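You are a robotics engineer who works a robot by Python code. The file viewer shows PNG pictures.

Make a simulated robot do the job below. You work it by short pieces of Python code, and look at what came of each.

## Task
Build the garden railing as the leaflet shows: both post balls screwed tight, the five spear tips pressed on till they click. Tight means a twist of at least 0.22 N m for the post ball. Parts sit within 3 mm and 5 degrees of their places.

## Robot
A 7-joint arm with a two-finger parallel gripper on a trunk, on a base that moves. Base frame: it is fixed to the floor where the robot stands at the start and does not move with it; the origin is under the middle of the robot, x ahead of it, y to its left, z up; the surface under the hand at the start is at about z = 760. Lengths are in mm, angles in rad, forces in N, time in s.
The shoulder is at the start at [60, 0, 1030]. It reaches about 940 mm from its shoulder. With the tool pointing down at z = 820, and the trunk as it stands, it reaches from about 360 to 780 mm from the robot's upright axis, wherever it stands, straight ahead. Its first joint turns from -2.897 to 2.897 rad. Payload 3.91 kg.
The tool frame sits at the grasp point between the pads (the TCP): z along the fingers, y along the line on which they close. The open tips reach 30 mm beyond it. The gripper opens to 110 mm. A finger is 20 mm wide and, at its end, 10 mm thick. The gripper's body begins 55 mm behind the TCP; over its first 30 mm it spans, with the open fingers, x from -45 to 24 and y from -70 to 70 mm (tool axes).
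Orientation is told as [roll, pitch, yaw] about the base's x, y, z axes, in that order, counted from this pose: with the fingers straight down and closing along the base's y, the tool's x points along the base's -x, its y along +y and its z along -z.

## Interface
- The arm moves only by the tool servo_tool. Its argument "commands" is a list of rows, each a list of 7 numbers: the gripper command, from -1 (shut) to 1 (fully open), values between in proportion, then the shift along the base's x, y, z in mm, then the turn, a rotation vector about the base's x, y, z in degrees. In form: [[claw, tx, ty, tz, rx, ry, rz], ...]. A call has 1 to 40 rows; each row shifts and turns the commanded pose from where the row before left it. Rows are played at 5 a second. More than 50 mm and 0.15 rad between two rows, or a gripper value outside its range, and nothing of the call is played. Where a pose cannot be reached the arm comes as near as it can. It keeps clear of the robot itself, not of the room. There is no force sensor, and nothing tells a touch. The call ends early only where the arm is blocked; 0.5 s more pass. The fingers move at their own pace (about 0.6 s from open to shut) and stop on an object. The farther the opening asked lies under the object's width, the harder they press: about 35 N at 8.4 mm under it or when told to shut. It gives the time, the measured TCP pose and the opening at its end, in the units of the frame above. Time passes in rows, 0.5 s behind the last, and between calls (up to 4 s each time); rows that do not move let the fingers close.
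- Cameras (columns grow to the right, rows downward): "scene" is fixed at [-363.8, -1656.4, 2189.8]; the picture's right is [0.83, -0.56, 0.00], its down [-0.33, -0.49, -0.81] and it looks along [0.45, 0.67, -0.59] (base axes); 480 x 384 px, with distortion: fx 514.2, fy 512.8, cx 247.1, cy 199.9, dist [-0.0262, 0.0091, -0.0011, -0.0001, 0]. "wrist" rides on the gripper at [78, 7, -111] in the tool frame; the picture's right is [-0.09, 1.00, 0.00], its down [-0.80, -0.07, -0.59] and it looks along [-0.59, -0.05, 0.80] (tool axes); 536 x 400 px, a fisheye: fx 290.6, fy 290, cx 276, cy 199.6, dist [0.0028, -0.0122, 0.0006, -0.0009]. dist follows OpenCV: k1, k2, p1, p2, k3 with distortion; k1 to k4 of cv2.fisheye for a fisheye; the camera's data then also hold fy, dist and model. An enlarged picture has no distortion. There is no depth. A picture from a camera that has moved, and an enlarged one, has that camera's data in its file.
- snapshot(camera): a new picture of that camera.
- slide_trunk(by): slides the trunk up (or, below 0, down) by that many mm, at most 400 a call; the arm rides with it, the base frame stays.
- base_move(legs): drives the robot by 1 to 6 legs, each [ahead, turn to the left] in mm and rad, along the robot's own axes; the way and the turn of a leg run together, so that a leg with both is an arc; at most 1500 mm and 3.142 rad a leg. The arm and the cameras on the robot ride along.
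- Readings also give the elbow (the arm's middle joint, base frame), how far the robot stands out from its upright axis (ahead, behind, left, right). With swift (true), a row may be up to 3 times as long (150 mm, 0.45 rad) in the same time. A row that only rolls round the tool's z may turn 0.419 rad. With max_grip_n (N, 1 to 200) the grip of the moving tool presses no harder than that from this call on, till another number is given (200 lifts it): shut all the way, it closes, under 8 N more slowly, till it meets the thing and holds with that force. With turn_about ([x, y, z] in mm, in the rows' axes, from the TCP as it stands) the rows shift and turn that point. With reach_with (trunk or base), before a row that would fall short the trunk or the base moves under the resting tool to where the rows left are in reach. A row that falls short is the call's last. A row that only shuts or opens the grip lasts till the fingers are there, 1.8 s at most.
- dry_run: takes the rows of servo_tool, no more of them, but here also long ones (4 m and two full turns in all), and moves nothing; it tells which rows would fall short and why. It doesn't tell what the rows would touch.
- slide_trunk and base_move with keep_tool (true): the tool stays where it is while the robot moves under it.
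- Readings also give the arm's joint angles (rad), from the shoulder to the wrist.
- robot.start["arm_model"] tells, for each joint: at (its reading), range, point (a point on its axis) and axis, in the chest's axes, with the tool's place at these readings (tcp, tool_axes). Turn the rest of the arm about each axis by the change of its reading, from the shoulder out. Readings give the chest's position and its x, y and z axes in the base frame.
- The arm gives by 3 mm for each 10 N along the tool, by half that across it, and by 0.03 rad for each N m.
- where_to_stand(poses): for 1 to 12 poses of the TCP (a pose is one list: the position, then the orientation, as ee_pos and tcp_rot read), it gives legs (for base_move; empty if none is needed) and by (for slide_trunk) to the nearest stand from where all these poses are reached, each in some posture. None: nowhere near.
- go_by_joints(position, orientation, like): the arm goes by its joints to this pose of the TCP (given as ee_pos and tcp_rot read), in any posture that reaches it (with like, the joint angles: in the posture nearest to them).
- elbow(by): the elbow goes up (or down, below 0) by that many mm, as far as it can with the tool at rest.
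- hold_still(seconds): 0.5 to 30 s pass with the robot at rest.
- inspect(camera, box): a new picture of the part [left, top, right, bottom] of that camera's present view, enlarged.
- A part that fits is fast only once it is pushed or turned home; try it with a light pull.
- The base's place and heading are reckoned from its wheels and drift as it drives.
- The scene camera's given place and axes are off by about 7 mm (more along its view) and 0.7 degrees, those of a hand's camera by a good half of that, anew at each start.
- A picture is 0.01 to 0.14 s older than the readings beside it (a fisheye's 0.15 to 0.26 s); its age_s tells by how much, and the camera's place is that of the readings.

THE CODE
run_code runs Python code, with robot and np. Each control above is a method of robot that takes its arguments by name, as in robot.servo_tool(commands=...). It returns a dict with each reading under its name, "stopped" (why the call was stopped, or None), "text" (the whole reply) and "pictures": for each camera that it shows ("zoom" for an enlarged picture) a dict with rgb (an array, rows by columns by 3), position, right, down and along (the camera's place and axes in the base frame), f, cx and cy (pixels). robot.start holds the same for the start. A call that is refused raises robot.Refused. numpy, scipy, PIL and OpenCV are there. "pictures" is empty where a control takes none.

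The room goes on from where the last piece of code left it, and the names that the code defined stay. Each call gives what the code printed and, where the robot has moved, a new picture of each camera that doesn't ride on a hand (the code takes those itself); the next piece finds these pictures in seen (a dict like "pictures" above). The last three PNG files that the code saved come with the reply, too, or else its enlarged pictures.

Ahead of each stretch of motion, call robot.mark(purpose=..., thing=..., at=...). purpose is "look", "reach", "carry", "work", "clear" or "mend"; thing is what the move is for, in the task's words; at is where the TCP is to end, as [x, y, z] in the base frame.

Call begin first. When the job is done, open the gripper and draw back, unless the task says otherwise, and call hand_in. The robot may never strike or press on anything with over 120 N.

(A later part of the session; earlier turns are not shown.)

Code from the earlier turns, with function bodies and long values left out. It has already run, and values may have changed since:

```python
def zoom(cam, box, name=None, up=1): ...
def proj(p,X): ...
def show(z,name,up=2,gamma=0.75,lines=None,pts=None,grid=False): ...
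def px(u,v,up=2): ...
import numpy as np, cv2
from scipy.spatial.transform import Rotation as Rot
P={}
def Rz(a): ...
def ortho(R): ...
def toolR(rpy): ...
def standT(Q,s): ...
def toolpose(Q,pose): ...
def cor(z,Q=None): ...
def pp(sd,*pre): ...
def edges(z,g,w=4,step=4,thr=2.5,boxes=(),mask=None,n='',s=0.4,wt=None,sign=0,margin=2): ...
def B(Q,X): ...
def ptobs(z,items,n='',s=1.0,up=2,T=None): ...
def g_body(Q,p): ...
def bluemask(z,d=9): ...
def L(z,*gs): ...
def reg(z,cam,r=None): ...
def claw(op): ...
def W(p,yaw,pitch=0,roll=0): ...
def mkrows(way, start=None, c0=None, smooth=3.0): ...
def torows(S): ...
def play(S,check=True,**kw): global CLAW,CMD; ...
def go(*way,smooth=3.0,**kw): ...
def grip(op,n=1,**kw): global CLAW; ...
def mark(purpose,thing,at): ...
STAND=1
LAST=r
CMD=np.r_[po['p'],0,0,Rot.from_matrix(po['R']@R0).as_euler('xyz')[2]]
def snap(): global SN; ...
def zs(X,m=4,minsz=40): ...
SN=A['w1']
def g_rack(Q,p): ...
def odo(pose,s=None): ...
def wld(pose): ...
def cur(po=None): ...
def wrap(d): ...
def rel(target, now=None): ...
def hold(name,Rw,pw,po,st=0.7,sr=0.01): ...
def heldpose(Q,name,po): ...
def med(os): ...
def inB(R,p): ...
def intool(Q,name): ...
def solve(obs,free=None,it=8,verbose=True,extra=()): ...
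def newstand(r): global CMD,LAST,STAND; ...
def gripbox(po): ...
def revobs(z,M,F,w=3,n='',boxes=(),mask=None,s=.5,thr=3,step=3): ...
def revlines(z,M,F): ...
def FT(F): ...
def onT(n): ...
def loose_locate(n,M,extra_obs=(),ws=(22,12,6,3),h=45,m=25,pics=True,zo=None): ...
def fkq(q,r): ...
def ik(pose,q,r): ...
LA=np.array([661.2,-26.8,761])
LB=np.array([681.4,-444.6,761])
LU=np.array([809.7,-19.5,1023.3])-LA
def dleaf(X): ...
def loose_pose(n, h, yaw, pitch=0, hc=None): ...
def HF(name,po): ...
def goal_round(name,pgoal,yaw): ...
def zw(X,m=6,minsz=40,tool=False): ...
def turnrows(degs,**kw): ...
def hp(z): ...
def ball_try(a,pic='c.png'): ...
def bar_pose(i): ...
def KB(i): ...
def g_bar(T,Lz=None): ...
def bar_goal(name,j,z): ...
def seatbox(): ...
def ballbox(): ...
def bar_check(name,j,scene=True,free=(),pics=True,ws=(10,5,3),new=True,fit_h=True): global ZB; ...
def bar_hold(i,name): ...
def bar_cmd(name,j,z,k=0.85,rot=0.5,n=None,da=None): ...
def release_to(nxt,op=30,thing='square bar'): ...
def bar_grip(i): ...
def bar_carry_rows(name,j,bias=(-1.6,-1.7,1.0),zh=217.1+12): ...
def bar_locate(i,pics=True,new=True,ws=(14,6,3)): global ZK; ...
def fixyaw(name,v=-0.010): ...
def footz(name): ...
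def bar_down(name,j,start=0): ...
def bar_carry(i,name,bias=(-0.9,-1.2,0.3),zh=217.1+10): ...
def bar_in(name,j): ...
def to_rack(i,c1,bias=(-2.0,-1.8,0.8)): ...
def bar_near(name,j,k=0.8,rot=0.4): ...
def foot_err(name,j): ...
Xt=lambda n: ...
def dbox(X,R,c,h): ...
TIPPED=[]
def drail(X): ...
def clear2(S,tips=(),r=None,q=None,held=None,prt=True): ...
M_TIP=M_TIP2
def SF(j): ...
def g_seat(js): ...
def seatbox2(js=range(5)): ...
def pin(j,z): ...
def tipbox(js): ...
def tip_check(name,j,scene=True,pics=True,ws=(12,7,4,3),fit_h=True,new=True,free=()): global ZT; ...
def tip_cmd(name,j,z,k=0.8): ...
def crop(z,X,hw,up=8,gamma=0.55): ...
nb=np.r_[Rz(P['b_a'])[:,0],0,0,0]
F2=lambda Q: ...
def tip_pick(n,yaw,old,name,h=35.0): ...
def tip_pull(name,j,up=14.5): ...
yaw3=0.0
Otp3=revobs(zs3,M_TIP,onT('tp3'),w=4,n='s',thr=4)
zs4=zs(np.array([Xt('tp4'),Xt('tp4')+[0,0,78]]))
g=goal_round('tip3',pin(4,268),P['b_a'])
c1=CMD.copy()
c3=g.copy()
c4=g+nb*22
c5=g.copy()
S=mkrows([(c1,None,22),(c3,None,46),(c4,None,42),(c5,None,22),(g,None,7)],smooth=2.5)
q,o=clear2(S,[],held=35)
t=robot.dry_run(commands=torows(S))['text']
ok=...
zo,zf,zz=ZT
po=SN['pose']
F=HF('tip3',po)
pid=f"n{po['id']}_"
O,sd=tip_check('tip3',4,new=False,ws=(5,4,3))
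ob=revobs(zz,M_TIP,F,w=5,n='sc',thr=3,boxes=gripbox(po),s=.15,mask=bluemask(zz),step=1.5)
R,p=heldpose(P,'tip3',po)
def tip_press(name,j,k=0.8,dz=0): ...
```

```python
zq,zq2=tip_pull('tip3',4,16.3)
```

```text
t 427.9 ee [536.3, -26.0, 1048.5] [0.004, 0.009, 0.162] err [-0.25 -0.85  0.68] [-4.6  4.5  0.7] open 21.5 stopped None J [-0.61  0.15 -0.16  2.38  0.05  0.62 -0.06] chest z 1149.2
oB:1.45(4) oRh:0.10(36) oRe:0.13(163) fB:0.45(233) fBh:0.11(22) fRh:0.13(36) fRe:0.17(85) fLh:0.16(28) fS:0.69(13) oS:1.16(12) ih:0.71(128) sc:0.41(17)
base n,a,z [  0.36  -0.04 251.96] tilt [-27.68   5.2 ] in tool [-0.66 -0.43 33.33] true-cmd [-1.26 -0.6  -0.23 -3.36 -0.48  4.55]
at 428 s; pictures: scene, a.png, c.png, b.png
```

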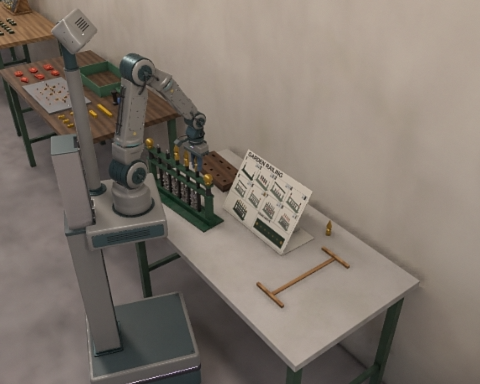

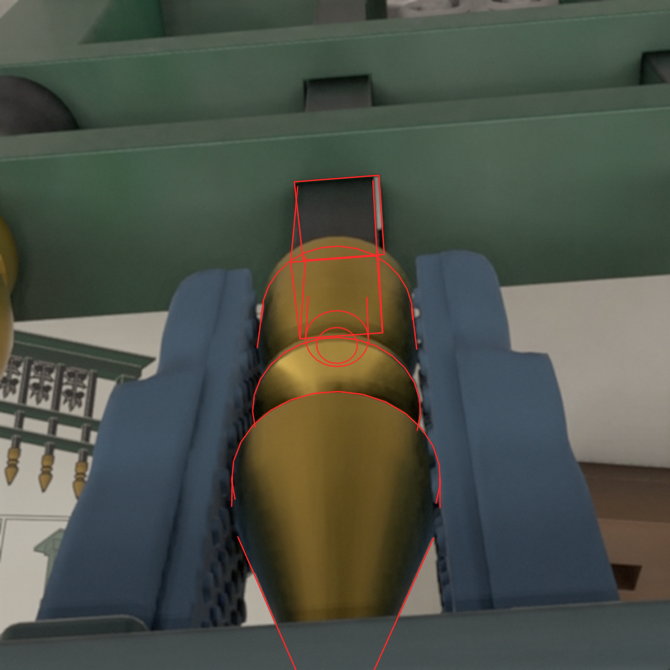

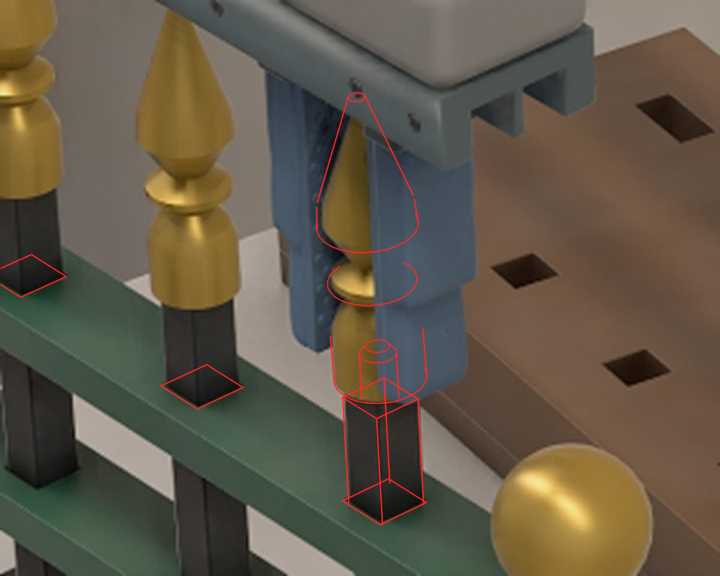

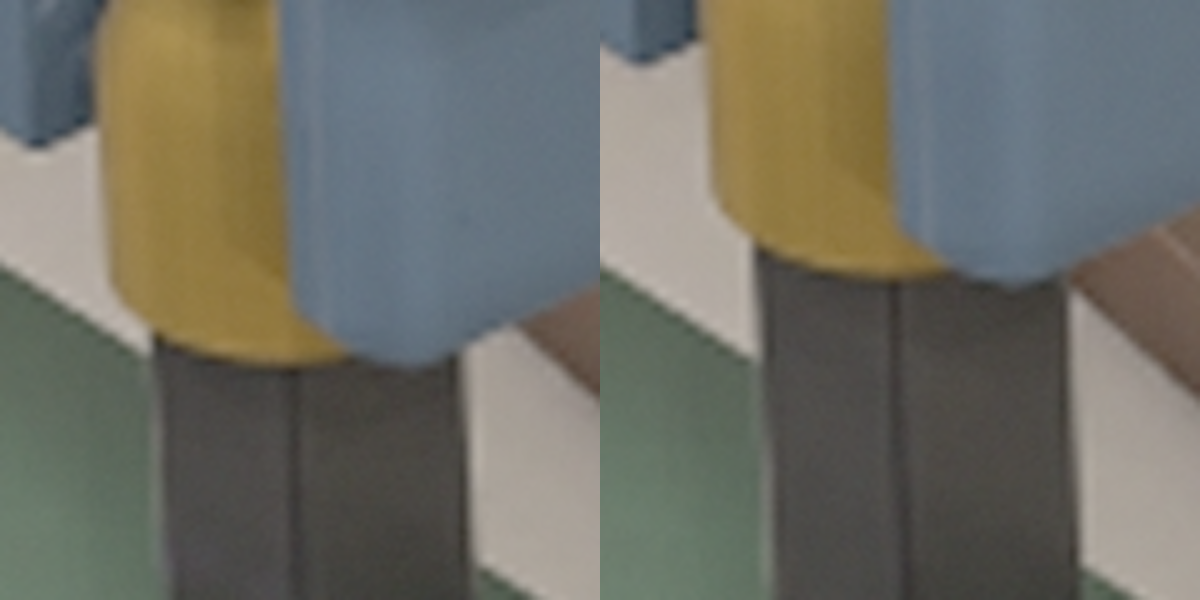

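```python
c=CMD.copy(); c[2]-=8.7
r=go((c,None,5),smooth=0.6)
TIPPED.append(4)
print(r['text'])
zr=reg(zoom('scene',[30,130,270,322]),'scene'); show(cor(zr),'a.png',up=2)
zr2=reg(zoom('scene',[40,220,245,384]),'scene'); show(cor(zr2),'b.png',up=2)
print(LA,LB,LU)
```

```text
t 428.7 ee [537.0, -26.3, 1043.9] [0.004, 0.007, 0.164] err [ 0.45 -1.15  4.78] [-4.3  2.5  2.6] open 21.5 stopped None J [-0.6   0.17 -0.16  2.39  0.05  0.6  -0.07] chest z 1148.8
time_s: 428.7
ee_pos: [537.0, -26.3, 1043.9]
tcp_rot: [0.004, 0.007, 0.164]
opening: 21.5
joint angles: [-0.604, 0.169, -0.161, 2.386, 0.054, 0.597, -0.07]
elbow: [313.1, -47.7, 1518.3]
joints allow a turn about the tool's z of: [4.189, -3.142]
trunk travel left (down, up): [-595.0, 15.0]
robot x, y, heading: [158.4, -59.1, -0.3]
stands out: [411.0, 254.0, 258.0, 258.0]
chest position: [159.1, -55.9, 1148.8]
chest axes: [[0.9543, -0.299, 0.0005], [0.299, 0.9543, 0.0001], [-0.0005, 0.0, 1.0]]
[661.2 -26.8 761. ] [ 681.4 -444.6  761. ] [148.5   7.3 262.3]
at 429 s; pictures: scene, a.png, b.png
```

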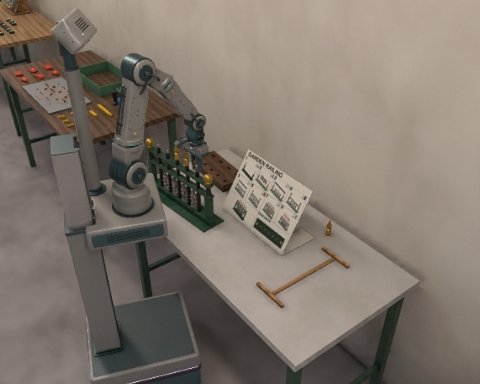

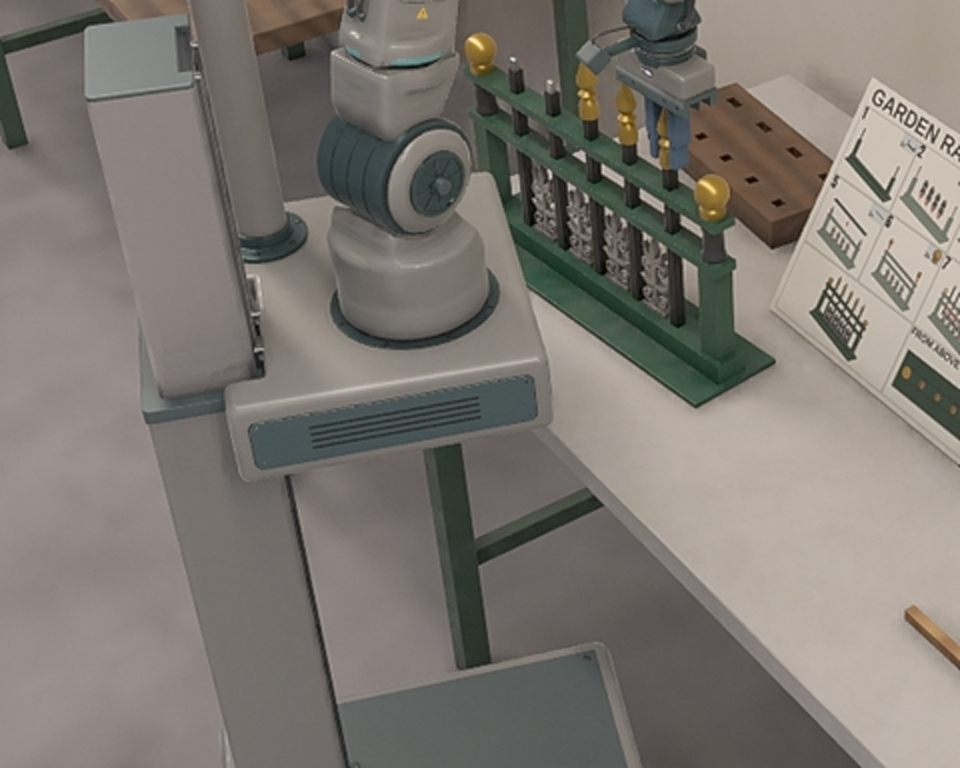

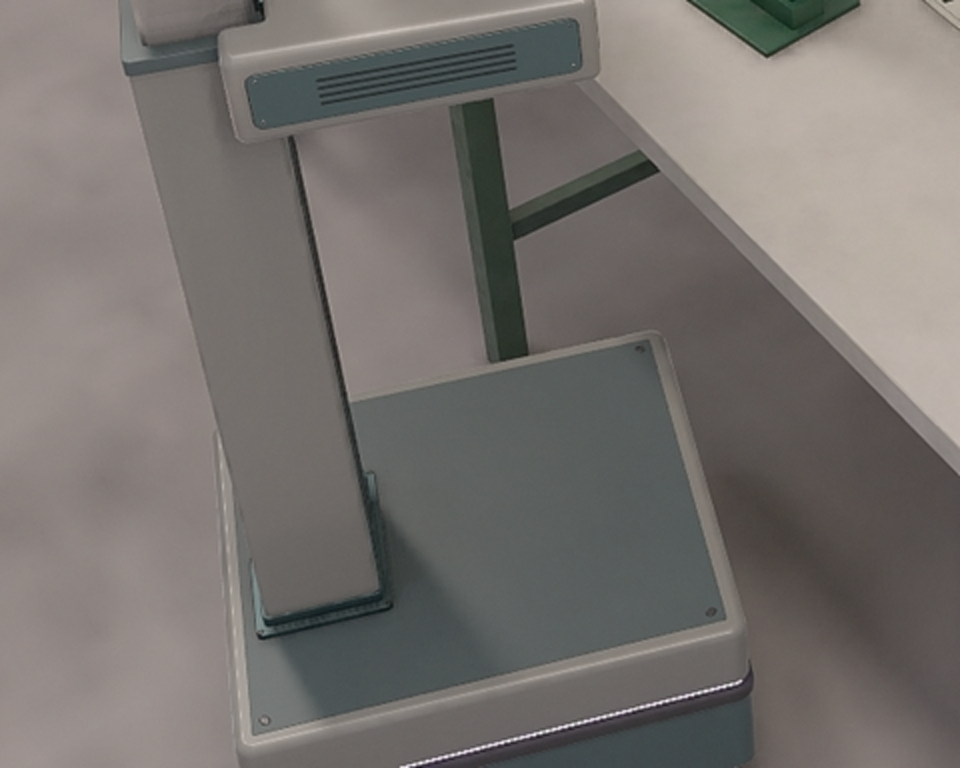

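```python
from scipy.optimize import least_squares
Rs,ts=standT(P,STAND); C=Rs@ortho(np.array(LAST['chest axes']).T); c0_=Rs@np.array(LAST['chest position'])+ts
def res(x):
    f,w,z,b,z2=x; X=np.array([[f,-w,z],[f,w,z],[b,-w,z],[f,-w,z2]])@C.T+c0_
    return (proj(cor(zr),X)-np.array([px(545,360),px(492,172),px(228,396),px(551,426)])).ravel()
s=least_squares(res,[170,150,-150,-100,-220]); print(s.x,s.fun, c0_)
PLAT=s.x
zt=reg(zoom('scene',[240,250,430,384]),'scene'); show(cor(zt),'a.png',up=2,gamma=.5)
```

```text
[ 162.4   160.24 -127.99 -122.28 -220.03] [-0.69 -4.89 -0.47  0.14  0.81  4.62  0.28 -0.03] [ 160.64  -54.69 1148.8 ]
at 429 s; pictures: a.png
```

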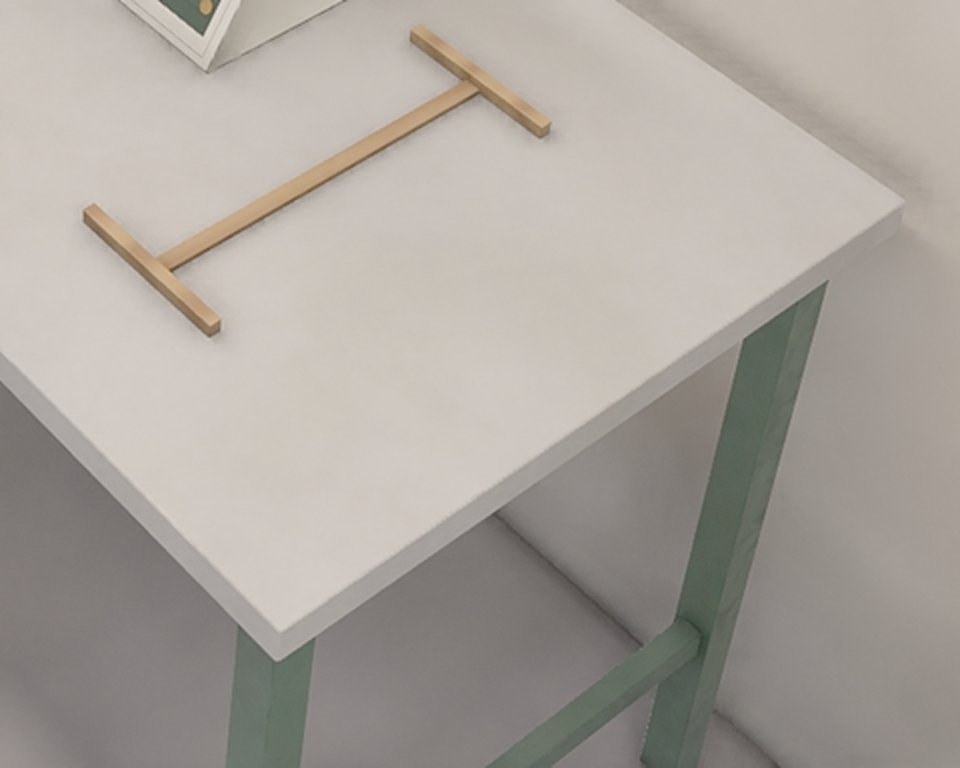

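```python
def vstand(d,th,dz=0):
    r=dict(LAST); h=LAST['robot x, y, heading'][2]; C=np.array(LAST['chest axes']).T; p=np.array(LAST['chest position'],float)
    dx=np.array([d,0,0.]) if abs(th)<1e-6 else np.array([d/th*np.sin(th),d/th*(1-np.cos(th)),0])
    r['chest position']=p+Rz(h)@dx+[0,0,dz]; r['chest axes']=(Rz(th)@C).T; return r
def platclear(r):
    Rs,ts=standT(P,STAND); C=Rs@ortho(np.array(r['chest axes']).T); c=Rs@np.array(r['chest position'])+ts
    X=np.array([[165,y,z] for y in np.linspace(-163,163,60) for z in(-220,-175,-128)])@C.T+c
    return drail(X).min()
qn=np.array(LAST['joint angles'])
for d,th in[(100,0),(120,0),(135,0),(120,.15),(140,.15),(140,.3),(160,.3),(160,.45)]:
    r=vstand(d,th); out=[]
    X,Ax,R=fkq(qn,r); sh=X[1]
    for n,yw in(('tp5',-1.1),('tp4',1.0)):
        tg=odo(loose_pose(n,35,yw)); h=tg.copy(); h[2]=1085
        q0=ik(wld(h),np.array([0,.8,0,1.2,0,1.1,yw*-1*0]),r); S=mkrows([(tg,44,60)],start=h,c0=claw(44),smooth=0.1); q,o=clear2(S,r=r,q=q0,prt=False)
        out.append({k:round(v[0]) for k,v in o.items() if v[0]<60 and k!='table'}); out.append(round(q[3],2)); out.append(round(np.linalg.norm(h[:3]+[0,0,205]-sh)))
    print(d,th,'sh',np.round(sh),'plat',round(platclear(r)),'bars',[round(np.linalg.norm(pin(j,246.4+34+205)-sh)) for j in(0,1)],out)
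```

```text
100 0 sh [ 313. -103. 1149.] plat 51 bars [409, 357] [{'fore-leaf': 33, 'wall': 53, 'body-leaf': 58}, np.float64(1.25), 633, {'fore-leaf': -22, 'wall': 47, 'body-leaf': 48}, np.float64(0.43), 727]
120 0 sh [ 332. -109. 1149.] plat 33 bars [406, 352] [{'fore-leaf': 39, 'wall': 53, 'body-leaf': 58}, np.float64(1.35), 615, {'fore-leaf': -11, 'wall': 47, 'body-leaf': 48}, np.float64(0.72), 708]
135 0 sh [ 347. -113. 1149.] plat 20 bars [405, 349] [{'fore-leaf': 42, 'wall': 53, 'body-leaf': 58}, np.float64(1.41), 601, {'fore-leaf': -5, 'wall': 47, 'body-leaf': 48}, np.float64(0.85), 693]
120 0.15 sh [ 337.  -92. 1149.] plat 43 bars [389, 335] [{'fore-leaf': 40, 'wall': 53, 'body-leaf': 58}, np.float64(1.37), 610, {'fore-leaf': -12, 'wall': 47, 'body-leaf': 48}, np.float64(0.66), 713]
140 0.15 sh [ 356.  -96. 1149.] plat 24 bars [386, 330] [{'fore-leaf': 45, 'wall': 53, 'body-leaf': 58}, np.float64(1.46), 591, {'fore-leaf': -5, 'wall': 47, 'body-leaf': 48}, np.float64(0.85), 694]
140 0.3 sh [ 358.  -77. 1149.] plat 39 bars [368, 313] [{'fore-leaf': 46, 'wall': 53, 'body-leaf': 58}, np.float64(1.47), 588, {'fore-leaf': -5, 'wall': 47, 'body-leaf': 48}, np.float64(0.77), 702]
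160 0.3 sh [ 378.  -80. 1149.] plat 20 bars [364, 306] [{'fore-leaf': 50, 'wall': 53, 'body-leaf': 58}, np.float64(1.56), 569, {'fore-leaf': 3, 'wall': 47, 'body-leaf': 48}, np.float64(0.93), 684]
160 0.45 sh [ 378.  -59. 1149.] plat 39 bars [345, 289] [{'fore-leaf': 51, 'wall': 53, 'body-leaf': 58}, np.float64(1.56), 569, {'fore-leaf': 3, 'wall': 47, 'body-leaf': 48}, np.float64(0.83), 696]
at 429 s; pictures: none, as the robot has not moved
```

```python
def backp(z,uv,zz):
    c=cor(z); f=lambda x:proj(c,[[x[0],x[1],zz]])[0]-uv
    return np.r_[least_squares(f,[300,0]).x,zz]
def res(x):
    f,w,z,b=x; X=np.array([[f,w,z],[f,-w,z],[b,-w,z]])@C.T+c0_
    return (proj(cor(zr2),X)-np.array([px(662,331),px(747,626),px(238,750)])).ravel()
s=least_squares(res,[250,250,-900,-250]); print(s.x,s.fun); zb_=s.x[2]+c0_[2]
for uv in[(262,616),(381,592),(392,606),(257,636),(374,472)]: print('col',np.round(C.T@(backp(zr2,np.array(px(*uv)),zb_)-c0_)))
E1=backp(zr2,np.array(px(597,82)),760.5); E2=backp(zr2,np.array(px(958,440)),760.5); E3=backp(zt,np.array(px(282,630)),760.5); print(E1,E2,E3)
cr=[backp(zt,np.array(px(*uv)),775) for uv in[(418,30),(548,124),(88,208),(216,322)]]; print(np.round(cr))
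```

```text
[ 244.46  208.29 -902.11 -241.44] [ 0.41 -0.12 -0.41 -0.12  0.05  0.21]
col [-210.  -59. -902.]
col [ -95.  -63. -902.]
col [ -86.  -84. -902.]
col [-216.  -82. -902.]
col [ -86.   95. -902.]
[346.2  -73.19 760.5 ] [ 375.55 -622.17  760.5 ] [ 387.25 -900.24  760.5 ]
[[ 850. -513.  775.]
 [ 859. -658.  775.]
 [ 500. -526.  775.]
 [ 509. -674.  775.]]
at 429 s; pictures: none, as the robot has not moved
```

```python
def vdrive(legs,n=12):
    out=[]; h=LAST['robot x, y, heading'][2]; C0=np.array(LAST['chest axes']).T; p=np.array(LAST['chest position'],float); tt=0
    for d,th in legs:
        for f in np.linspace(0,1,n+1)[1:]:
            t=th*f; dx=np.array([d*f,0,0.]) if abs(th)<1e-6 else np.array([d/th*np.sin(t),d/th*(1-np.cos(t)),0])
            r=dict(LAST); r['chest position']=p+Rz(h+tt)@dx; r['chest axes']=(Rz(tt+t)@C0).T; out.append(r)
        p=out[-1]['chest position']; tt+=th
    return out
def bodyclear(r):
    Rs,ts=standT(P,STAND); C=Rs@ortho(np.array(r['chest axes']).T); c=Rs@np.array(r['chest position'])+ts
    pl=[[165,y] for y in np.linspace(-163,163,40)]+[[x,163] for x in np.linspace(-122,165,40)]
    X=np.array([[x,y,z] for x,y in pl for z in(-220,-175,-128)])@C.T+c
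    col=np.array([[-88,75,0],[-88,-75,0],[-215,75,0]])@C.T+c
    leg=np.abs(C.T@(np.array([363,330,c[2]])-c))[:2]-258
    return drail(X).min(),(346-0.05*(col[:,1]+73)-col[:,0]).min(),np.linalg.norm(np.maximum(leg,0))
for legs in[[(0,-.45),(240,0)],[(0,-.35),(230,0)],[(0,-.55),(260,0)],[(60,-.55),(190,0)],[(50,-.5),(200,0.1)],[(220,-.85)],[(40,-.6),(220,0.3)]]:
    rs=vdrive(legs); r=rs[-1]; bc=np.array([bodyclear(x) for x in rs]); out=[]
    X,Ax,R=fkq(qn,r); sh=X[1]
    for n,yw in(('tp5',-1.1),('tp4',1.0)):
        tg=odo(loose_pose(n,35,yw)); h=tg.copy(); h[2]=1085
        q0=ik(wld(h),np.array([-.5,.8,0,1.2,0,1.1,0]),r); S=mkrows([(tg,44,60)],start=h,c0=claw(44),smooth=0.1); q,o=clear2(S,r=r,q=q0,prt=False)
        out.append({k:round(v[0]) for k,v in o.items() if v[0]<60 and k not in('table','wall')}); out.append(np.round(q,2))
    print(legs,'sh',np.round(sh),'min plat/col/leg',np.round(bc.min(0)),'end',np.round(bc[-1]),'bars',[round(np.linalg.norm(pin(j,246.4+34+205)-sh)) for j in(0,1)],out)
```

```text
[(0, -0.45), (240, 0)] sh [ 379. -260. 1149.] min plat/col/leg [ 49.  24. 160.] end [ 49.  24. 188.] bars [533, 470] [{'fore-leaf': 41, 'body-leaf': 58}, array([-1.3 ,  1.17, -0.33,  1.43,  0.54,  0.63,  1.06]), {'fore-leaf': 28, 'body-leaf': 48}, array([-0.12,  1.22,  0.5 ,  1.4 , -0.75,  0.71, -0.84])]
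[(0, -0.35), (230, 0)] sh [ 390. -232. 1149.] min plat/col/leg [ 16.  27. 169.] end [ 16.  27. 176.] bars [503, 440] [{'fore-leaf': 44, 'body-leaf': 58}, array([-1.19,  1.15, -0.37,  1.52,  0.62,  0.59,  0.94]), {'fore-leaf': 28, 'body-leaf': 48}, array([ 0.02,  1.22,  0.49,  1.4 , -0.74,  0.71, -0.89])]
[(0, -0.55), (260, 0)] sh [ 370. -296. 1149.] min plat/col/leg [ 79.  19. 146.] end [ 79.  19. 217.] bars [569, 506] [{'fore-leaf': 37, 'body-leaf': 58}, array([-1.4 ,  1.2 , -0.27,  1.33,  0.41,  0.67,  1.21]), {'fore-leaf': 31, 'body-leaf': 48}, array([-0.3 ,  1.21,  0.47,  1.41, -0.71,  0.7 , -0.79])]
[(60, -0.55), (190, 0)] sh [ 374. -276. 1149.] min plat/col/leg [ 63.  14. 130.] end [ 63.  14. 197.] bars [549, 486] [{'fore-leaf': 40, 'body-leaf': 58}, array([-1.37,  1.18, -0.26,  1.39,  0.41,  0.63,  1.17]), {'fore-leaf': 29, 'body-leaf': 48}, array([-0.26,  1.22,  0.49,  1.4 , -0.74,  0.71, -0.82])]
[(50, -0.5), (200, 0.1)] sh [ 394. -257. 1149.] min plat/col/leg [ 35.  17. 142.] end [ 35.  17. 189.] bars [526, 463] [{'fore-leaf': 44, 'body-leaf': 58}, array([-1.26,  1.15, -0.34,  1.5 ,  0.57,  0.6 ,  1.02]), {'fore-leaf': 32, 'body-leaf': 48}, array([-0.07,  1.2 ,  0.47,  1.45, -0.74,  0.67, -0.84])]
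[(220, -0.85)] sh [ 344. -252. 1149.] min plat/col/leg [ 34.  -6. 113.] end [ 65.  -6. 208.] bars [534, 473] [{'fore-leaf': 37, 'body-leaf': 58}, array([-1.52,  1.2 , -0.11,  1.28,  0.17,  0.67,  1.29]), {'fore-leaf': 18, 'body-leaf': 48}, array([-0.55,  1.3 ,  0.54,  1.21, -0.74,  0.82, -0.9 ])]
[(40, -0.6), (220, 0.3)] sh [ 402. -262. 1149.] min plat/col/leg [ 32.  25. 126.] end [ 32.  25. 212.] bars [529, 465] [{'fore-leaf': 44, 'body-leaf': 58}, array([-1.21,  1.15, -0.39,  1.53,  0.66,  0.6 ,  0.97]), {'fore-leaf': 34, 'body-leaf': 48}, array([ 0.01,  1.17,  0.43,  1.5 , -0.7 ,  0.63, -0.85])]
at 429 s; pictures: none, as the robot has not moved
```

```python
def ikup(pose,q,r,q3=0.0):
    q=np.array(q,float)
    for it in range(60):
        X,Ax,R=fkq(q,r); e=np.r_[pose[:3]-X[7],200*Rot.from_matrix(toolR(pose[3:])@R.T).as_rotvec(),100*(q3-q[2])]
        if np.linalg.norm(e)<.1: break
        J=np.r_[np.cross(Ax,X[7]-X[:7]).T,200*Ax.T,[100*np.eye(7)[2]]]; q+=np.clip(J.T@np.linalg.solve(J@J.T+25*np.eye(7),e),-.2,.2)
    return q
def foreleaf(n,yw,r,h=35):
    q=ikup(loose_pose(n,h,yw),[0,1.1,0,1.4,0,.6,0],r); X,Ax,R=fkq(q,r); return dleaf(np.r_[np.linspace(X[3],X[4],10),np.linspace(X[4],X[5],60)]).min()-42,q
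res_=[]
for t1 in(-.45,-.55,-.65,-.75,-.85):
    for d in(215,235,255,275):
        for t2 in(0,.2,.35,.5,.65):
            rs=vdrive([(0,t1),(d,t2)],n=5); bc=np.array([bodyclear(x) for x in rs]).min(0); r=rs[-1]
            f4=foreleaf('tp4',1.0,r)[0]; f5=foreleaf('tp5',-1.1,r)[0]
            res_.append((min(bc[0]-8,bc[1]+5,f4,f5),t1,d,t2,*bc[:2],f4,f5))
res_.sort(reverse=True); print(np.round(res_[:14],2)); print(np.round([x for x in res_ if x[3]==0][:4],2))
```

```text
[[ 40.98  -0.85 275.     0.65  50.29  47.    40.98  48.94]
 [ 39.99  -0.75 275.     0.5   49.09  34.99  41.86  49.97]
 [ 38.01  -0.85 275.     0.5   83.17  45.08  38.01  43.13]
 [ 37.96  -0.75 275.     0.35  79.98  32.96  38.88  44.22]
 [ 36.24  -0.65 255.     0.2   73.86  33.52  36.24  43.2 ]
 [ 36.17  -0.75 255.     0.5   44.17  47.99  38.53  47.91]
 [ 36.    -0.85 255.     0.65  44.    59.53  37.66  46.96]
 [ 35.53  -0.75 255.     0.35  76.59  44.87  35.53  42.27]
 [ 35.34  -0.65 255.     0.35  43.34  36.74  39.26  48.77]
 [ 34.84  -0.75 275.     0.2  105.97  32.03  34.84  37.01]
 [ 34.68  -0.85 255.     0.5   78.35  56.53  34.68  41.26]
 [ 33.97  -0.85 275.     0.35 111.45  44.15  33.97  35.8 ]
 [ 32.88  -0.45 235.     0.    48.81  27.88  35.66  46.09]
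 [ 32.56  -0.65 235.     0.2   71.98  45.87  32.56  40.95]]
[[ 32.88  -0.45 235.     0.    48.81  27.88  35.66  46.09]
 [ 31.81  -0.55 235.     0.    78.75  34.06  31.81  39.6 ]
 [ 31.59  -0.45 215.     0.    48.77  41.76  31.59  43.43]
 [ 30.5   -0.65 255.     0.   105.98  31.    30.5   33.46]]
at 429 s; pictures: none, as the robot has not moved
```

```python
legs=[[0,-.65],[245,.22]]
rs=vdrive(legs); print(np.array([bodyclear(x) for x in rs]).min(0))
c0=CMD.copy(); c0[2]+=4.0
c1=c0+nb*52; c1[2]+=52
mark('clear','spear tip',wld(c1)); go((c0,42,3),smooth=1.0)
go((c1,44,22),smooth=2)
mark('reach','spear tip',loose_pose('tp4',35,0.6))
r=robot.base_move(legs=legs); print(r['text'])
newstand(r); print(CMD)
show(cor(SN),'a.png',up=2,lines=np.concatenate([np.array([[LA,LB],[LB,LB+LU],[LB+LU,LA+LU],[LA+LU,LA]]),revlines(SN,M_TIP,onT('tp4')),revlines(SN,M_TIP,onT('tp5')),L(SN,g_body,g_rack)]))
```

```text
[ 69.    40.14 128.67]
t 429.7 ee [536.2, -27.5, 1044.7] [0.004, 0.007, 0.164] err [-0.35 -2.35  1.58] [-4.3  2.5  2.6] open 42.5 stopped None J [-0.6   0.16 -0.16  2.39  0.05  0.6  -0.07] chest z 1149.7
t 431.2 ee [587.9, -18.9, 1096.3] [0.004, 0.007, 0.162] err [-0.01 -1.85  1.18] [-4.3  2.5  0.6] open 43.3 stopped None J [-0.6   0.17 -0.16  2.18  0.04  0.81 -0.06] chest z 1149.8
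time_s: 435.2
ee_pos: [725.2, -379.2, 1094.5]
tcp_rot: [0.005, 0.007, -0.262]
opening: 43.3
joint angles: [-0.597, 0.166, -0.159, 2.178, 0.04, 0.806, -0.056]
elbow: [462.3, -295.0, 1518.4]
trunk travel left (down, up): [-594.0, 16.0]
robot x, y, heading: [316.7, -237.7, -0.732]
stands out: [457.0, 258.0, 258.0, 258.0]
chest position: [318.8, -236.8, 1148.8]
chest axes: [[0.7445, -0.6676, 0.0001], [0.6676, 0.7445, -0.0001], [-0.0001, 0.0001, 1.0]]
[ 724.62 -379.11 1095.75    0.      0.     -0.26]
at 435 s; pictures: scene, a.png
```

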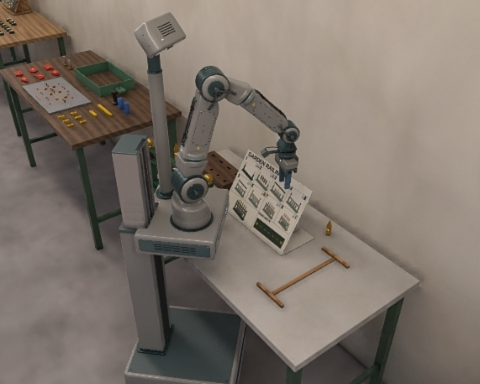

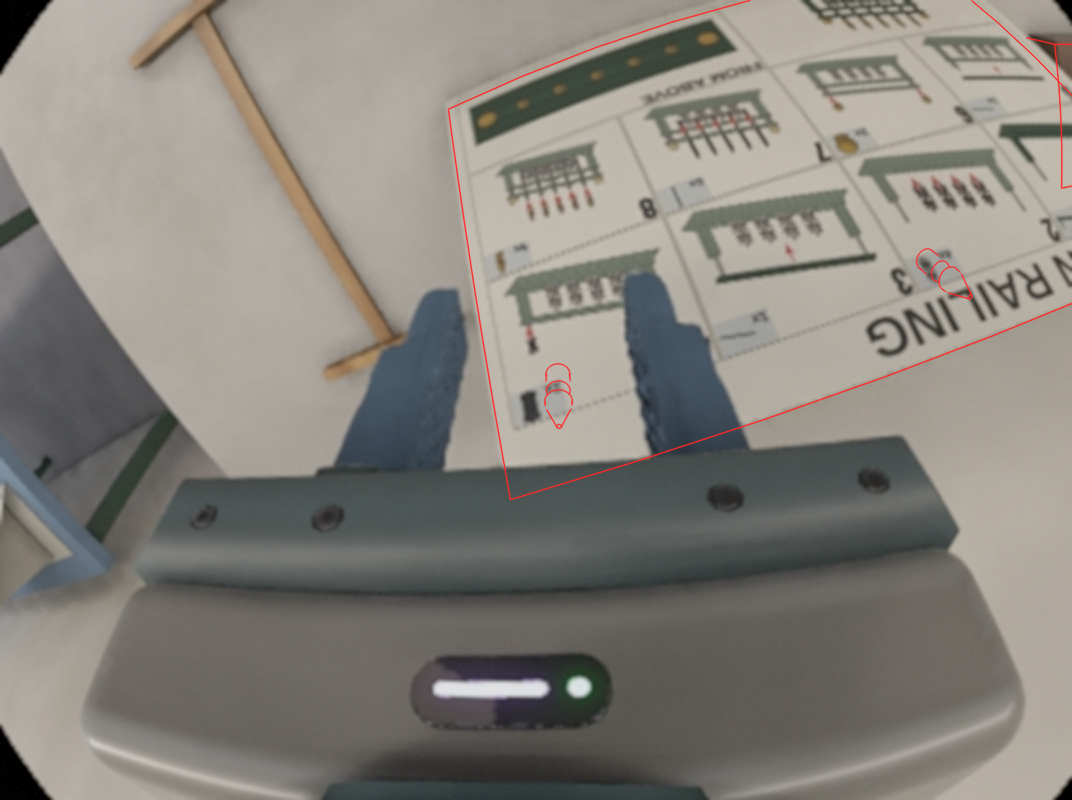

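```python
def g_leaf(Q,p): return np.array([[LA,LB],[LB,LB+LU],[LB+LU,LA+LU]])
zl=reg(zoom('wrist',[190,0,420,230]),'wrist')
def LT(Q,X): return np.asarray(X,float)
for w_ in (10,6,3):
    Ol=[edges(zl,g_leaf,w=w_,boxes=gripbox(SN['pose']),mask=bluemask(zl),n='leaf',s=1.5,thr=3,step=6)]
    sd=solve(Ol,free=[f'st{STAND}_'],verbose=False)
med(Ol); pp(sd,''); print([round(P[f'st3_{k}'],4) for k in 'xya'])
show(cor(zl),'a.png',up=1.5,lines=L(zl,g_leaf))
yaw4=0.6
tg=loose_pose('tp4',35,yaw4); h=odo(tg); h[2]+=60
c1=h.copy(); c1[2]=1090; c1[:2]+=[-12,4]
c2=h.copy(); c2[2]=1010; c2[:2]+=[4,-3]
c3=h.copy(); c3[2]+=50
S=mkrows([(c1,44,36,9),(c2,None,36),(c3,None,32),(h,None,16)],smooth=2.5)
print(np.round(S[:,:3])); q,o=clear2(S,['tp4'])
S_=np.r_[S,[S[-1]-[0,0,30,0,0,0,0]],[S[-1]-[0,0,60,0,0,0,0]]]; q,o=clear2(S_,['tp4'])
t=robot.dry_run(commands=torows(S_))['text']; print(t[:300])
```

```text
leaf:0.17(154)
st4_a=-0.0074±0.0021  st4_x=3.44±0.64  st4_y=4.72±1.68
[np.float64(1.8184), np.float64(2.0033), np.float64(-0.005)]
[[ 725. -379. 1096.]
 [ 731. -381. 1096.]
 [ 749. -387. 1095.]
 [ 779. -396. 1094.]
 [ 812. -407. 1093.]
 [ 844. -417. 1092.]
 [ 876. -427. 1091.]
 [ 906. -437. 1086.]
 [ 925. -443. 1069.]
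 [ 935. -447. 1041.]
 [ 939. -449. 1009.]
 [ 940. -449.  977.]
 [ 939. -448.  947.]
 [ 938. -448.  920.]
 [ 938. -447.  898.]
 [ 938. -447.  881.]
 [ 938. -447.  867.]
 [ 938. -447.  859.]
 [ 938. -447.  856.]]
{'fore-leaf': (66, 18), 'wall': (53, 11), 'table': (65, 18), 'wrist-leaf': (66, 15), 'body-leaf': (58, 13), 'cam-leaf': (46, 15), 'fing-leaf': (39, 5), 'fing-tp4': (15, 18)} q [-0.44  1.05  0.01  1.41 -0.02  0.69 -0.88]
{'fore-leaf': (34, 20), 'wall': (53, 11), 'table': (5, 20), 'wrist-leaf': (64, 19), 'wrist-tp4': (19, 20), 'body-leaf': (58, 13), 'body-tp4': (12, 20), 'cam-leaf': (46, 15), 'fing-leaf': (39, 5), 'fing-tp4': (10, 20)} q [-0.44  1.17  0.01  1.35 -0.02  0.62 -0.88]
every row is in reach
at 435 s; pictures: scene, a.png
```

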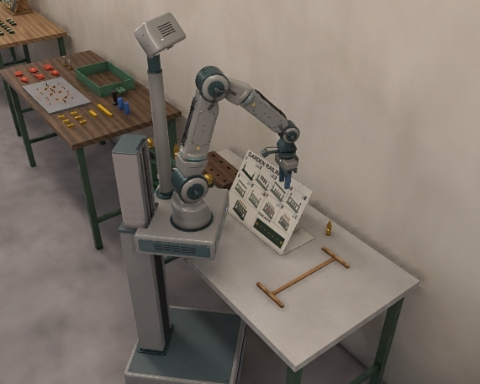

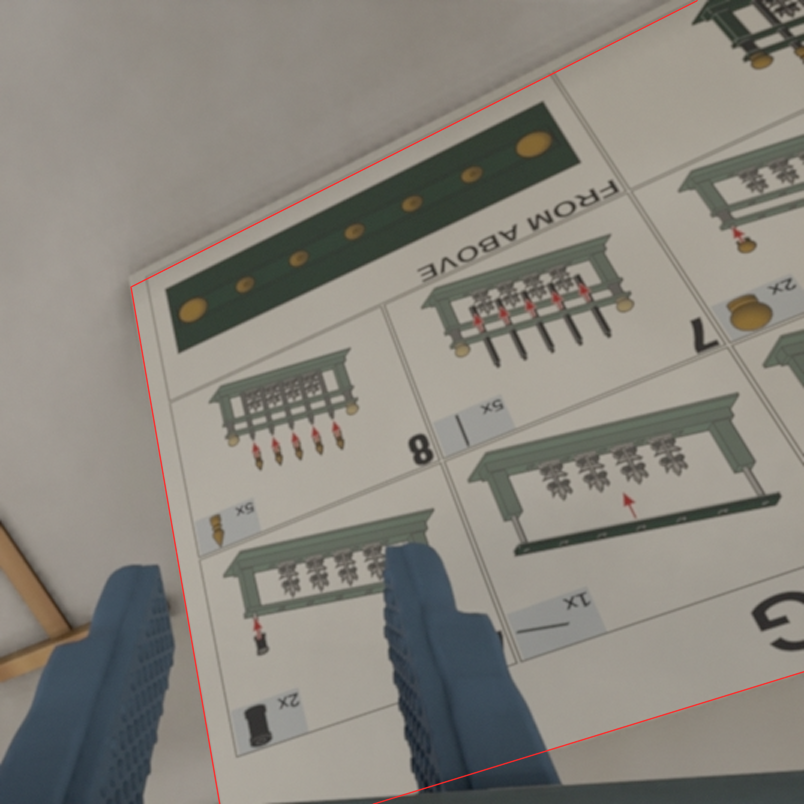

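```python
play(S)
Otp4=[]
for w_ in(6,4,3):
    Otp4=revobs(zs4,M_TIP,onT('tp4'),w=w_,n='s',thr=4); solve(Otp4,free=['tp4'],verbose=False)
print(P['tp4_x'],P['tp4_y'])
snap(); zo=zw(FT(onT('tp4'))(P,[[0,0,0],[0,0,78]]),m=30)
show(cor(zo),'b.png',up=1.25,lines=revlines(zo,M_TIP,onT('tp4'))); show(cor(SN),'a.png',up=1.5,lines=L(SN,g_leaf))
zq=zs(np.array([[830,-440,1023],[938,-449,1060],[938,-449,760],[760,-400,1100]])); show(cor(zq),'c.png',up=1.5)
```

```text
t 439.2 ee [938.4, -447.1, 855.0] [0.004, 0.009, 0.604] err [ 0.69 -0.07 -0.51] [-1.8  9.7 -3.4] open 43.3 stopped None J [-0.43  1.05  0.02  1.4  -0.03  0.7  -0.87] chest z 1149.1
937.8115375492993 -449.4420941115934
at 439 s; pictures: scene, b.png, a.png, c.png
```

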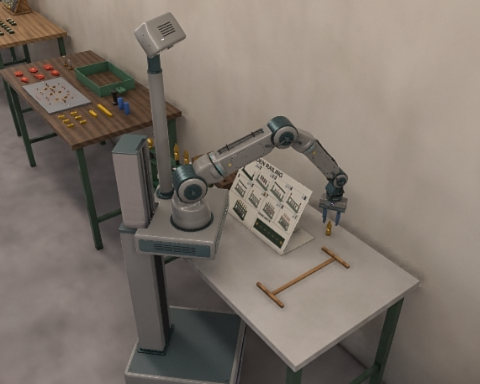

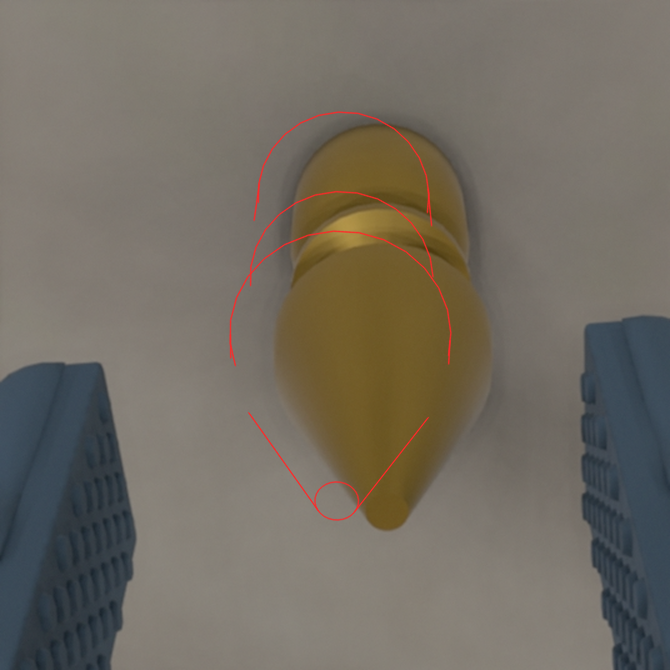

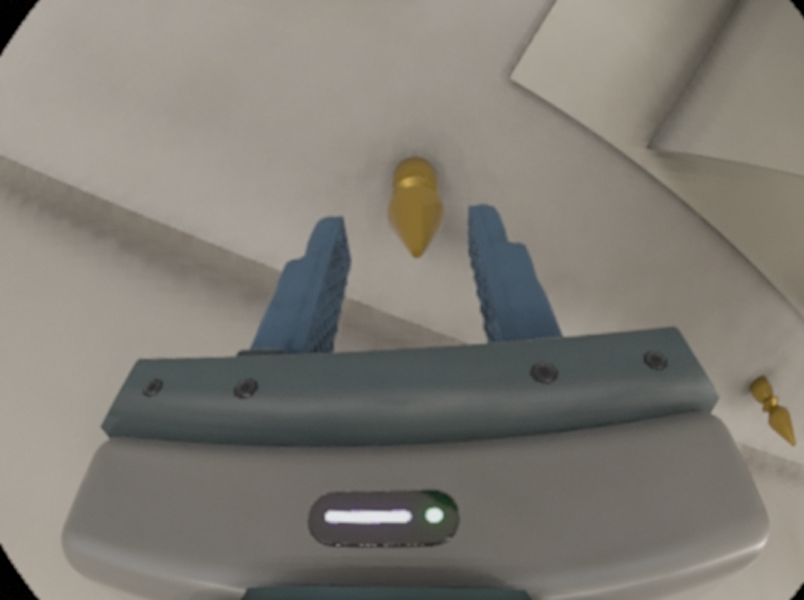

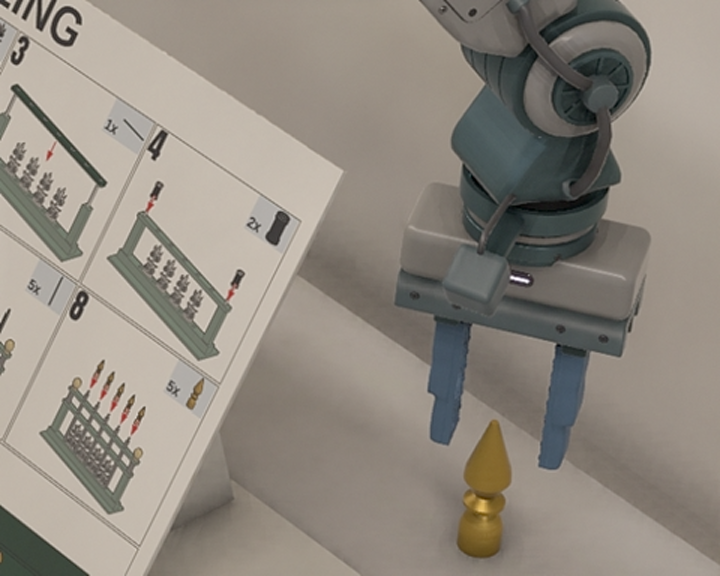

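```python
z5b=reg(zoom('wrist',[486,242,536,304]),'wrist')
po=SN['pose']; pid=f"n{po['id']}_"
pt=[ptobs(zo,[('tp4_x,tp4_y,tz+tO+tTZ',(388,511))],n='apex',up=1.25,T=LT)]
sd=solve(pt,free=[f'st{STAND}_x',f'st{STAND}_y'],verbose=False)
for w_ in (20,10,5,3):
    Oa=revobs(zo,M_TIP,onT('tp4'),w=w_,n='t4',thr=2.5,boxes=gripbox(po))
    sd=solve(Oa,free=[f'st{STAND}_x',f'st{STAND}_y',pid],verbose=False)
med(Oa); pp(sd,'')
show(cor(zo),'b.png',up=1.25,lines=revlines(zo,M_TIP,onT('tp4'))); show(cor(z5b),'a.png',up=1.25,lines=revlines(z5b,M_TIP,onT('tp5')))
print(wrap(loose_pose('tp4',35,yaw4)-cur())*[1,1,1,1e3,1e3,1e3])
```

```text
t4:0.28(295)
n149_0=0.00±0.50  n149_1=-0.00±0.50  n149_2=0.65±0.18  n149_3=0.0004±0.0006  n149_4=0.0010±0.0008  n149_5=-0.0000±0.0015  st4_x=4.41±0.51  st4_y=-0.04±0.50
[ -0.28   3.86 -61.28  -5.36  -7.54   5.16]
at 439 s; pictures: b.png, a.png
```

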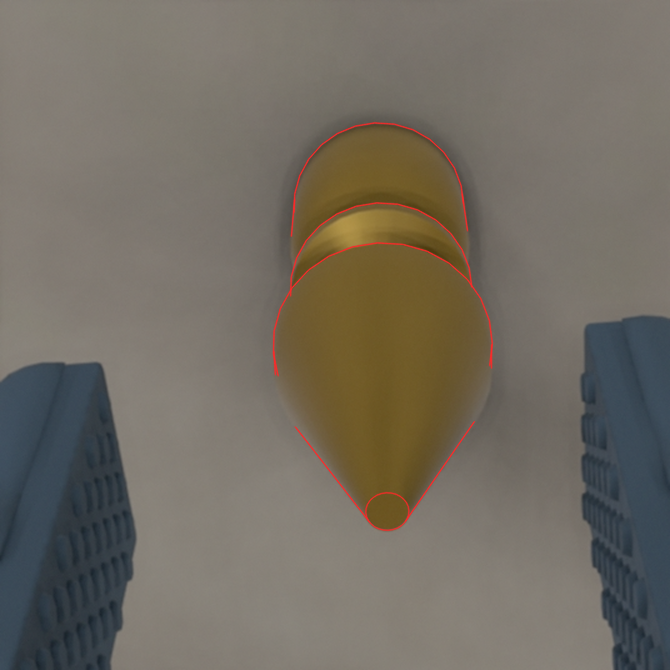

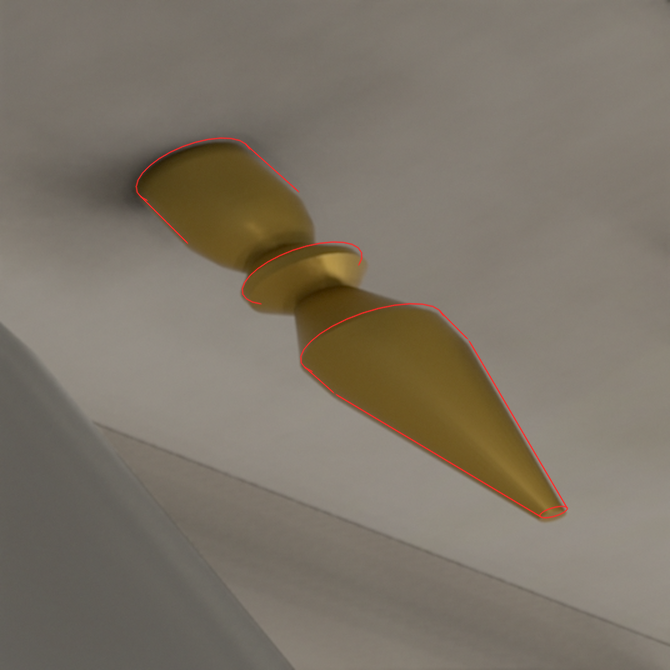

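```python
for w_ in (6,3):
    Oa=revobs(zo,M_TIP,onT('tp4'),w=w_,n='t4',thr=2.5,boxes=gripbox(po))+revobs(z5b,M_TIP,onT('tp5'),w=w_,n='t5',thr=2.5,s=1.5)
    sd=solve(Oa,free=[f'st{STAND}_',pid],verbose=False)
med(Oa); pp(sd,'st')
def loose_pick(n,M,tg,hc,old,name,op=37,H=45,m=30,f=6,lim=(2.2,1.8)):
    c=rel(tg); c[3:]=CMD[3:]; c[:2]=CMD[:2]+0.92*(c[:2]-CMD[:2])
    c1=c.copy(); c1[2]+=22
    go((c1,op+4,18),(c,op,11),smooth=2)
    snap(); Oo=loose_locate(n,M,old,ws=(30,15,6,3),m=m,pics=False,h=H); po=SN['pose']
    Rt,pt=toolpose(P,po); q=Rt.T@(onT(n)(P)[1]+[0,0,hc]-pt); print('part in tool',q)
    if abs(q[0])>lim[0] or abs(q[1])>lim[1]: raise RuntimeError('off centre')
    hold(name,np.eye(3),onT(n)(P)[1],po,st=[.7,.7,.4],sr=[.008,.008,1e-4])
    return grip(0,max_grip_n=f)
tip_pick('tp4',yaw4,Otp4,'tip4',h=35.5)
zq=zs(np.array([[830,-440,1023],[938,-449,1060],[938,-449,760],[760,-400,1100]])); show(cor(zq),'c.png',up=1.5)
```

```text
t4:0.27(296) t5:0.23(274)
st4_a=-0.0057±0.0015  st4_x=3.71±0.84  st4_y=-1.62±1.49
t 440.8 ee [937.6, -443.8, 794.9] [-0.003, 0.01, 0.61] err [ 0.27 -0.25 -0.02] [-8.2  6.5  2.6] open 32.2 stopped None J [-0.44  1.17  0.02  1.35 -0.04  0.62 -0.86] chest z 1149.1
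o:0.32(366)
n150_0=1.33±0.07  n150_1=1.29±0.06  n150_2=-0.18±0.11  n150_3=-0.0001±0.0006  n150_4=0.0002±0.0007  n150_5=-0.0000±0.0015  tp4_x=937.78±0.06  tp4_y=-449.47±0.05
part in tool [1.16 0.41 5.16]
t 442.0 ee [937.8, -444.1, 794.5] [-0.003, 0.01, 0.61] err [ 0.47 -0.55 -0.42] [-8.2  6.5  2.6] open 22.2 stopped None J [-0.44  1.17  0.02  1.35 -0.04  0.63 -0.86] chest z 1149.1
t 442.5 ee [937.7, -444.1, 794.5] [-0.003, 0.01, 0.61] err [ 0.37 -0.55 -0.42] [-8.2  6.5  2.6] open 21.5 stopped None J [-0.44  1.17  0.02  1.35 -0.04  0.63 -0.86] chest z 1149.1
ih:0.35(211)
[ 0.36  0.07  1.13 -0.2   9.13 -0.  ] [ 0.58  0.3  34.02]
at 443 s; pictures: scene, b.png, c.png
```

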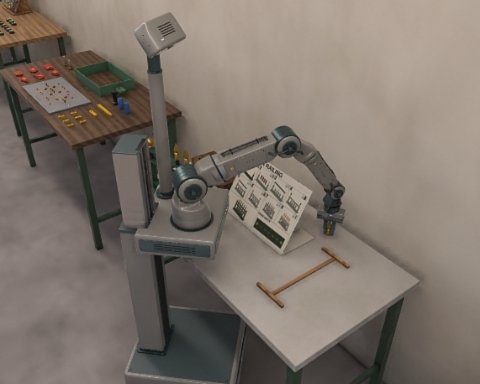

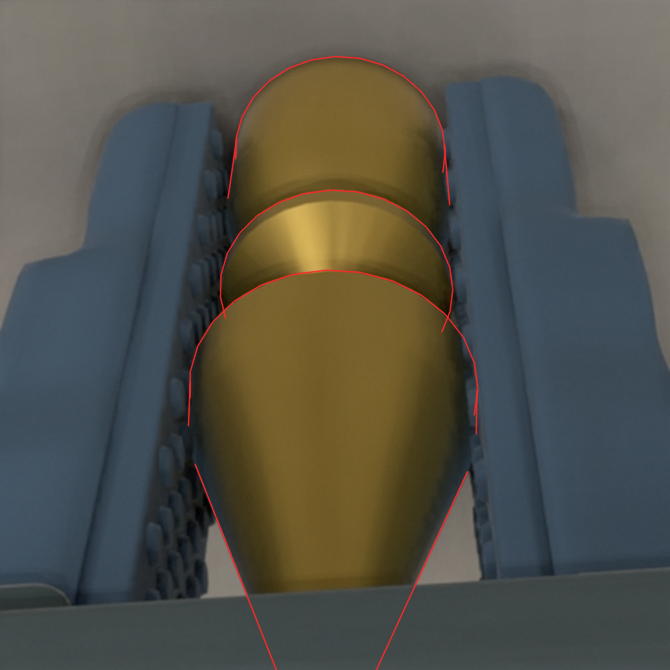

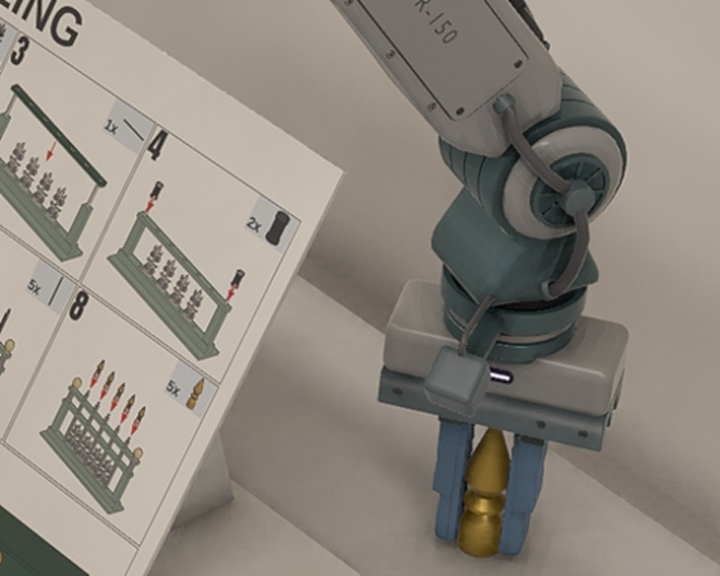

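```python
def O3(p): return odo(W(p,0))[:3]
g=goal_round('tip4',pin(1,272),0.7); g[:3]-=(-0.5,-0.5,1.0)
c1=CMD.copy(); c1[2]+=45
c2=CMD.copy(); c2[2]=1040; c2[:2]+=[3,-2]
c3=CMD.copy(); c3[2]=1105; c3[:2]+=[-35,50]
c4=g.copy(); c4[:3]=O3(B(P,[85,25,0])); c4[2]=1098
c5=g.copy(); c5[:3]=O3(B(P,[22,68,0])); c5[2]=g[2]+14
c6=g.copy(); c6[2]+=7
S=mkrows([(c1,None,22),(c2,None,44),(c3,None,44),(c4,None,48),(c5,None,36),(c6,None,20),(g,None,7)],smooth=2.5)
print(np.round(S[:,:3])); q,o=clear2(S,[],held=35); t=robot.dry_run(commands=torows(S))['text']; print(t[:300])
zq=zs(B(P,[[0,-70,215],[0,210,330]])); show(cor(zq),'c.png',up=1.5,lines=L(zq,g_seat([0,1])))
```

```text
[[ 937. -444.  795.]
 [ 937. -444.  799.]
 [ 937. -444.  812.]
 [ 937. -444.  836.]
 [ 938. -444.  870.]
 [ 938. -444.  912.]
 [ 939. -445.  955.]
 [ 939. -445.  998.]
 [ 934. -437. 1037.]
 [ 921. -419. 1072.]
 [ 902. -390. 1094.]
 [ 880. -355. 1104.]
 [ 857. -314. 1104.]
 [ 834. -273. 1103.]
 [ 810. -232. 1103.]
 [ 787. -191. 1102.]
 [ 764. -150. 1102.]
 [ 740. -108. 1101.]
 [ 717.  -67. 1101.]
 [ 694.  -26. 1100.]
 [ 670.   15. 1100.]
 [ 647.   56. 1099.]
 [ 624.   97. 1099.]
 [ 599.  134. 1097.]
 [ 571.  161. 1093.]
 [ 542.  177. 1086.]
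 [ 518.  184. 1079.]
 [ 505.  187. 1073.]
 [ 501.  187. 1069.]
 [ 501.  187. 1067.]]
{'fore-leaf': (35, 0), 'wall': (53, 7), 'table': (-1, 0), 'wrist-leaf': (65, 2), 'wrist-rail': (67, 29), 'body-leaf': (59, 5), 'body-rail': (37, 29), 'cam-leaf': (48, 4), 'fing-leaf': (49, 14), 'fing-rail': (14, 29), 'held-leaf': (45, 14), 'held-rail': (9, 29)} q [-1.72  0.47  0.37  1.85 -0.22  0.87  0.77]
every row is in reach
at 443 s; pictures: scene, c.png
```

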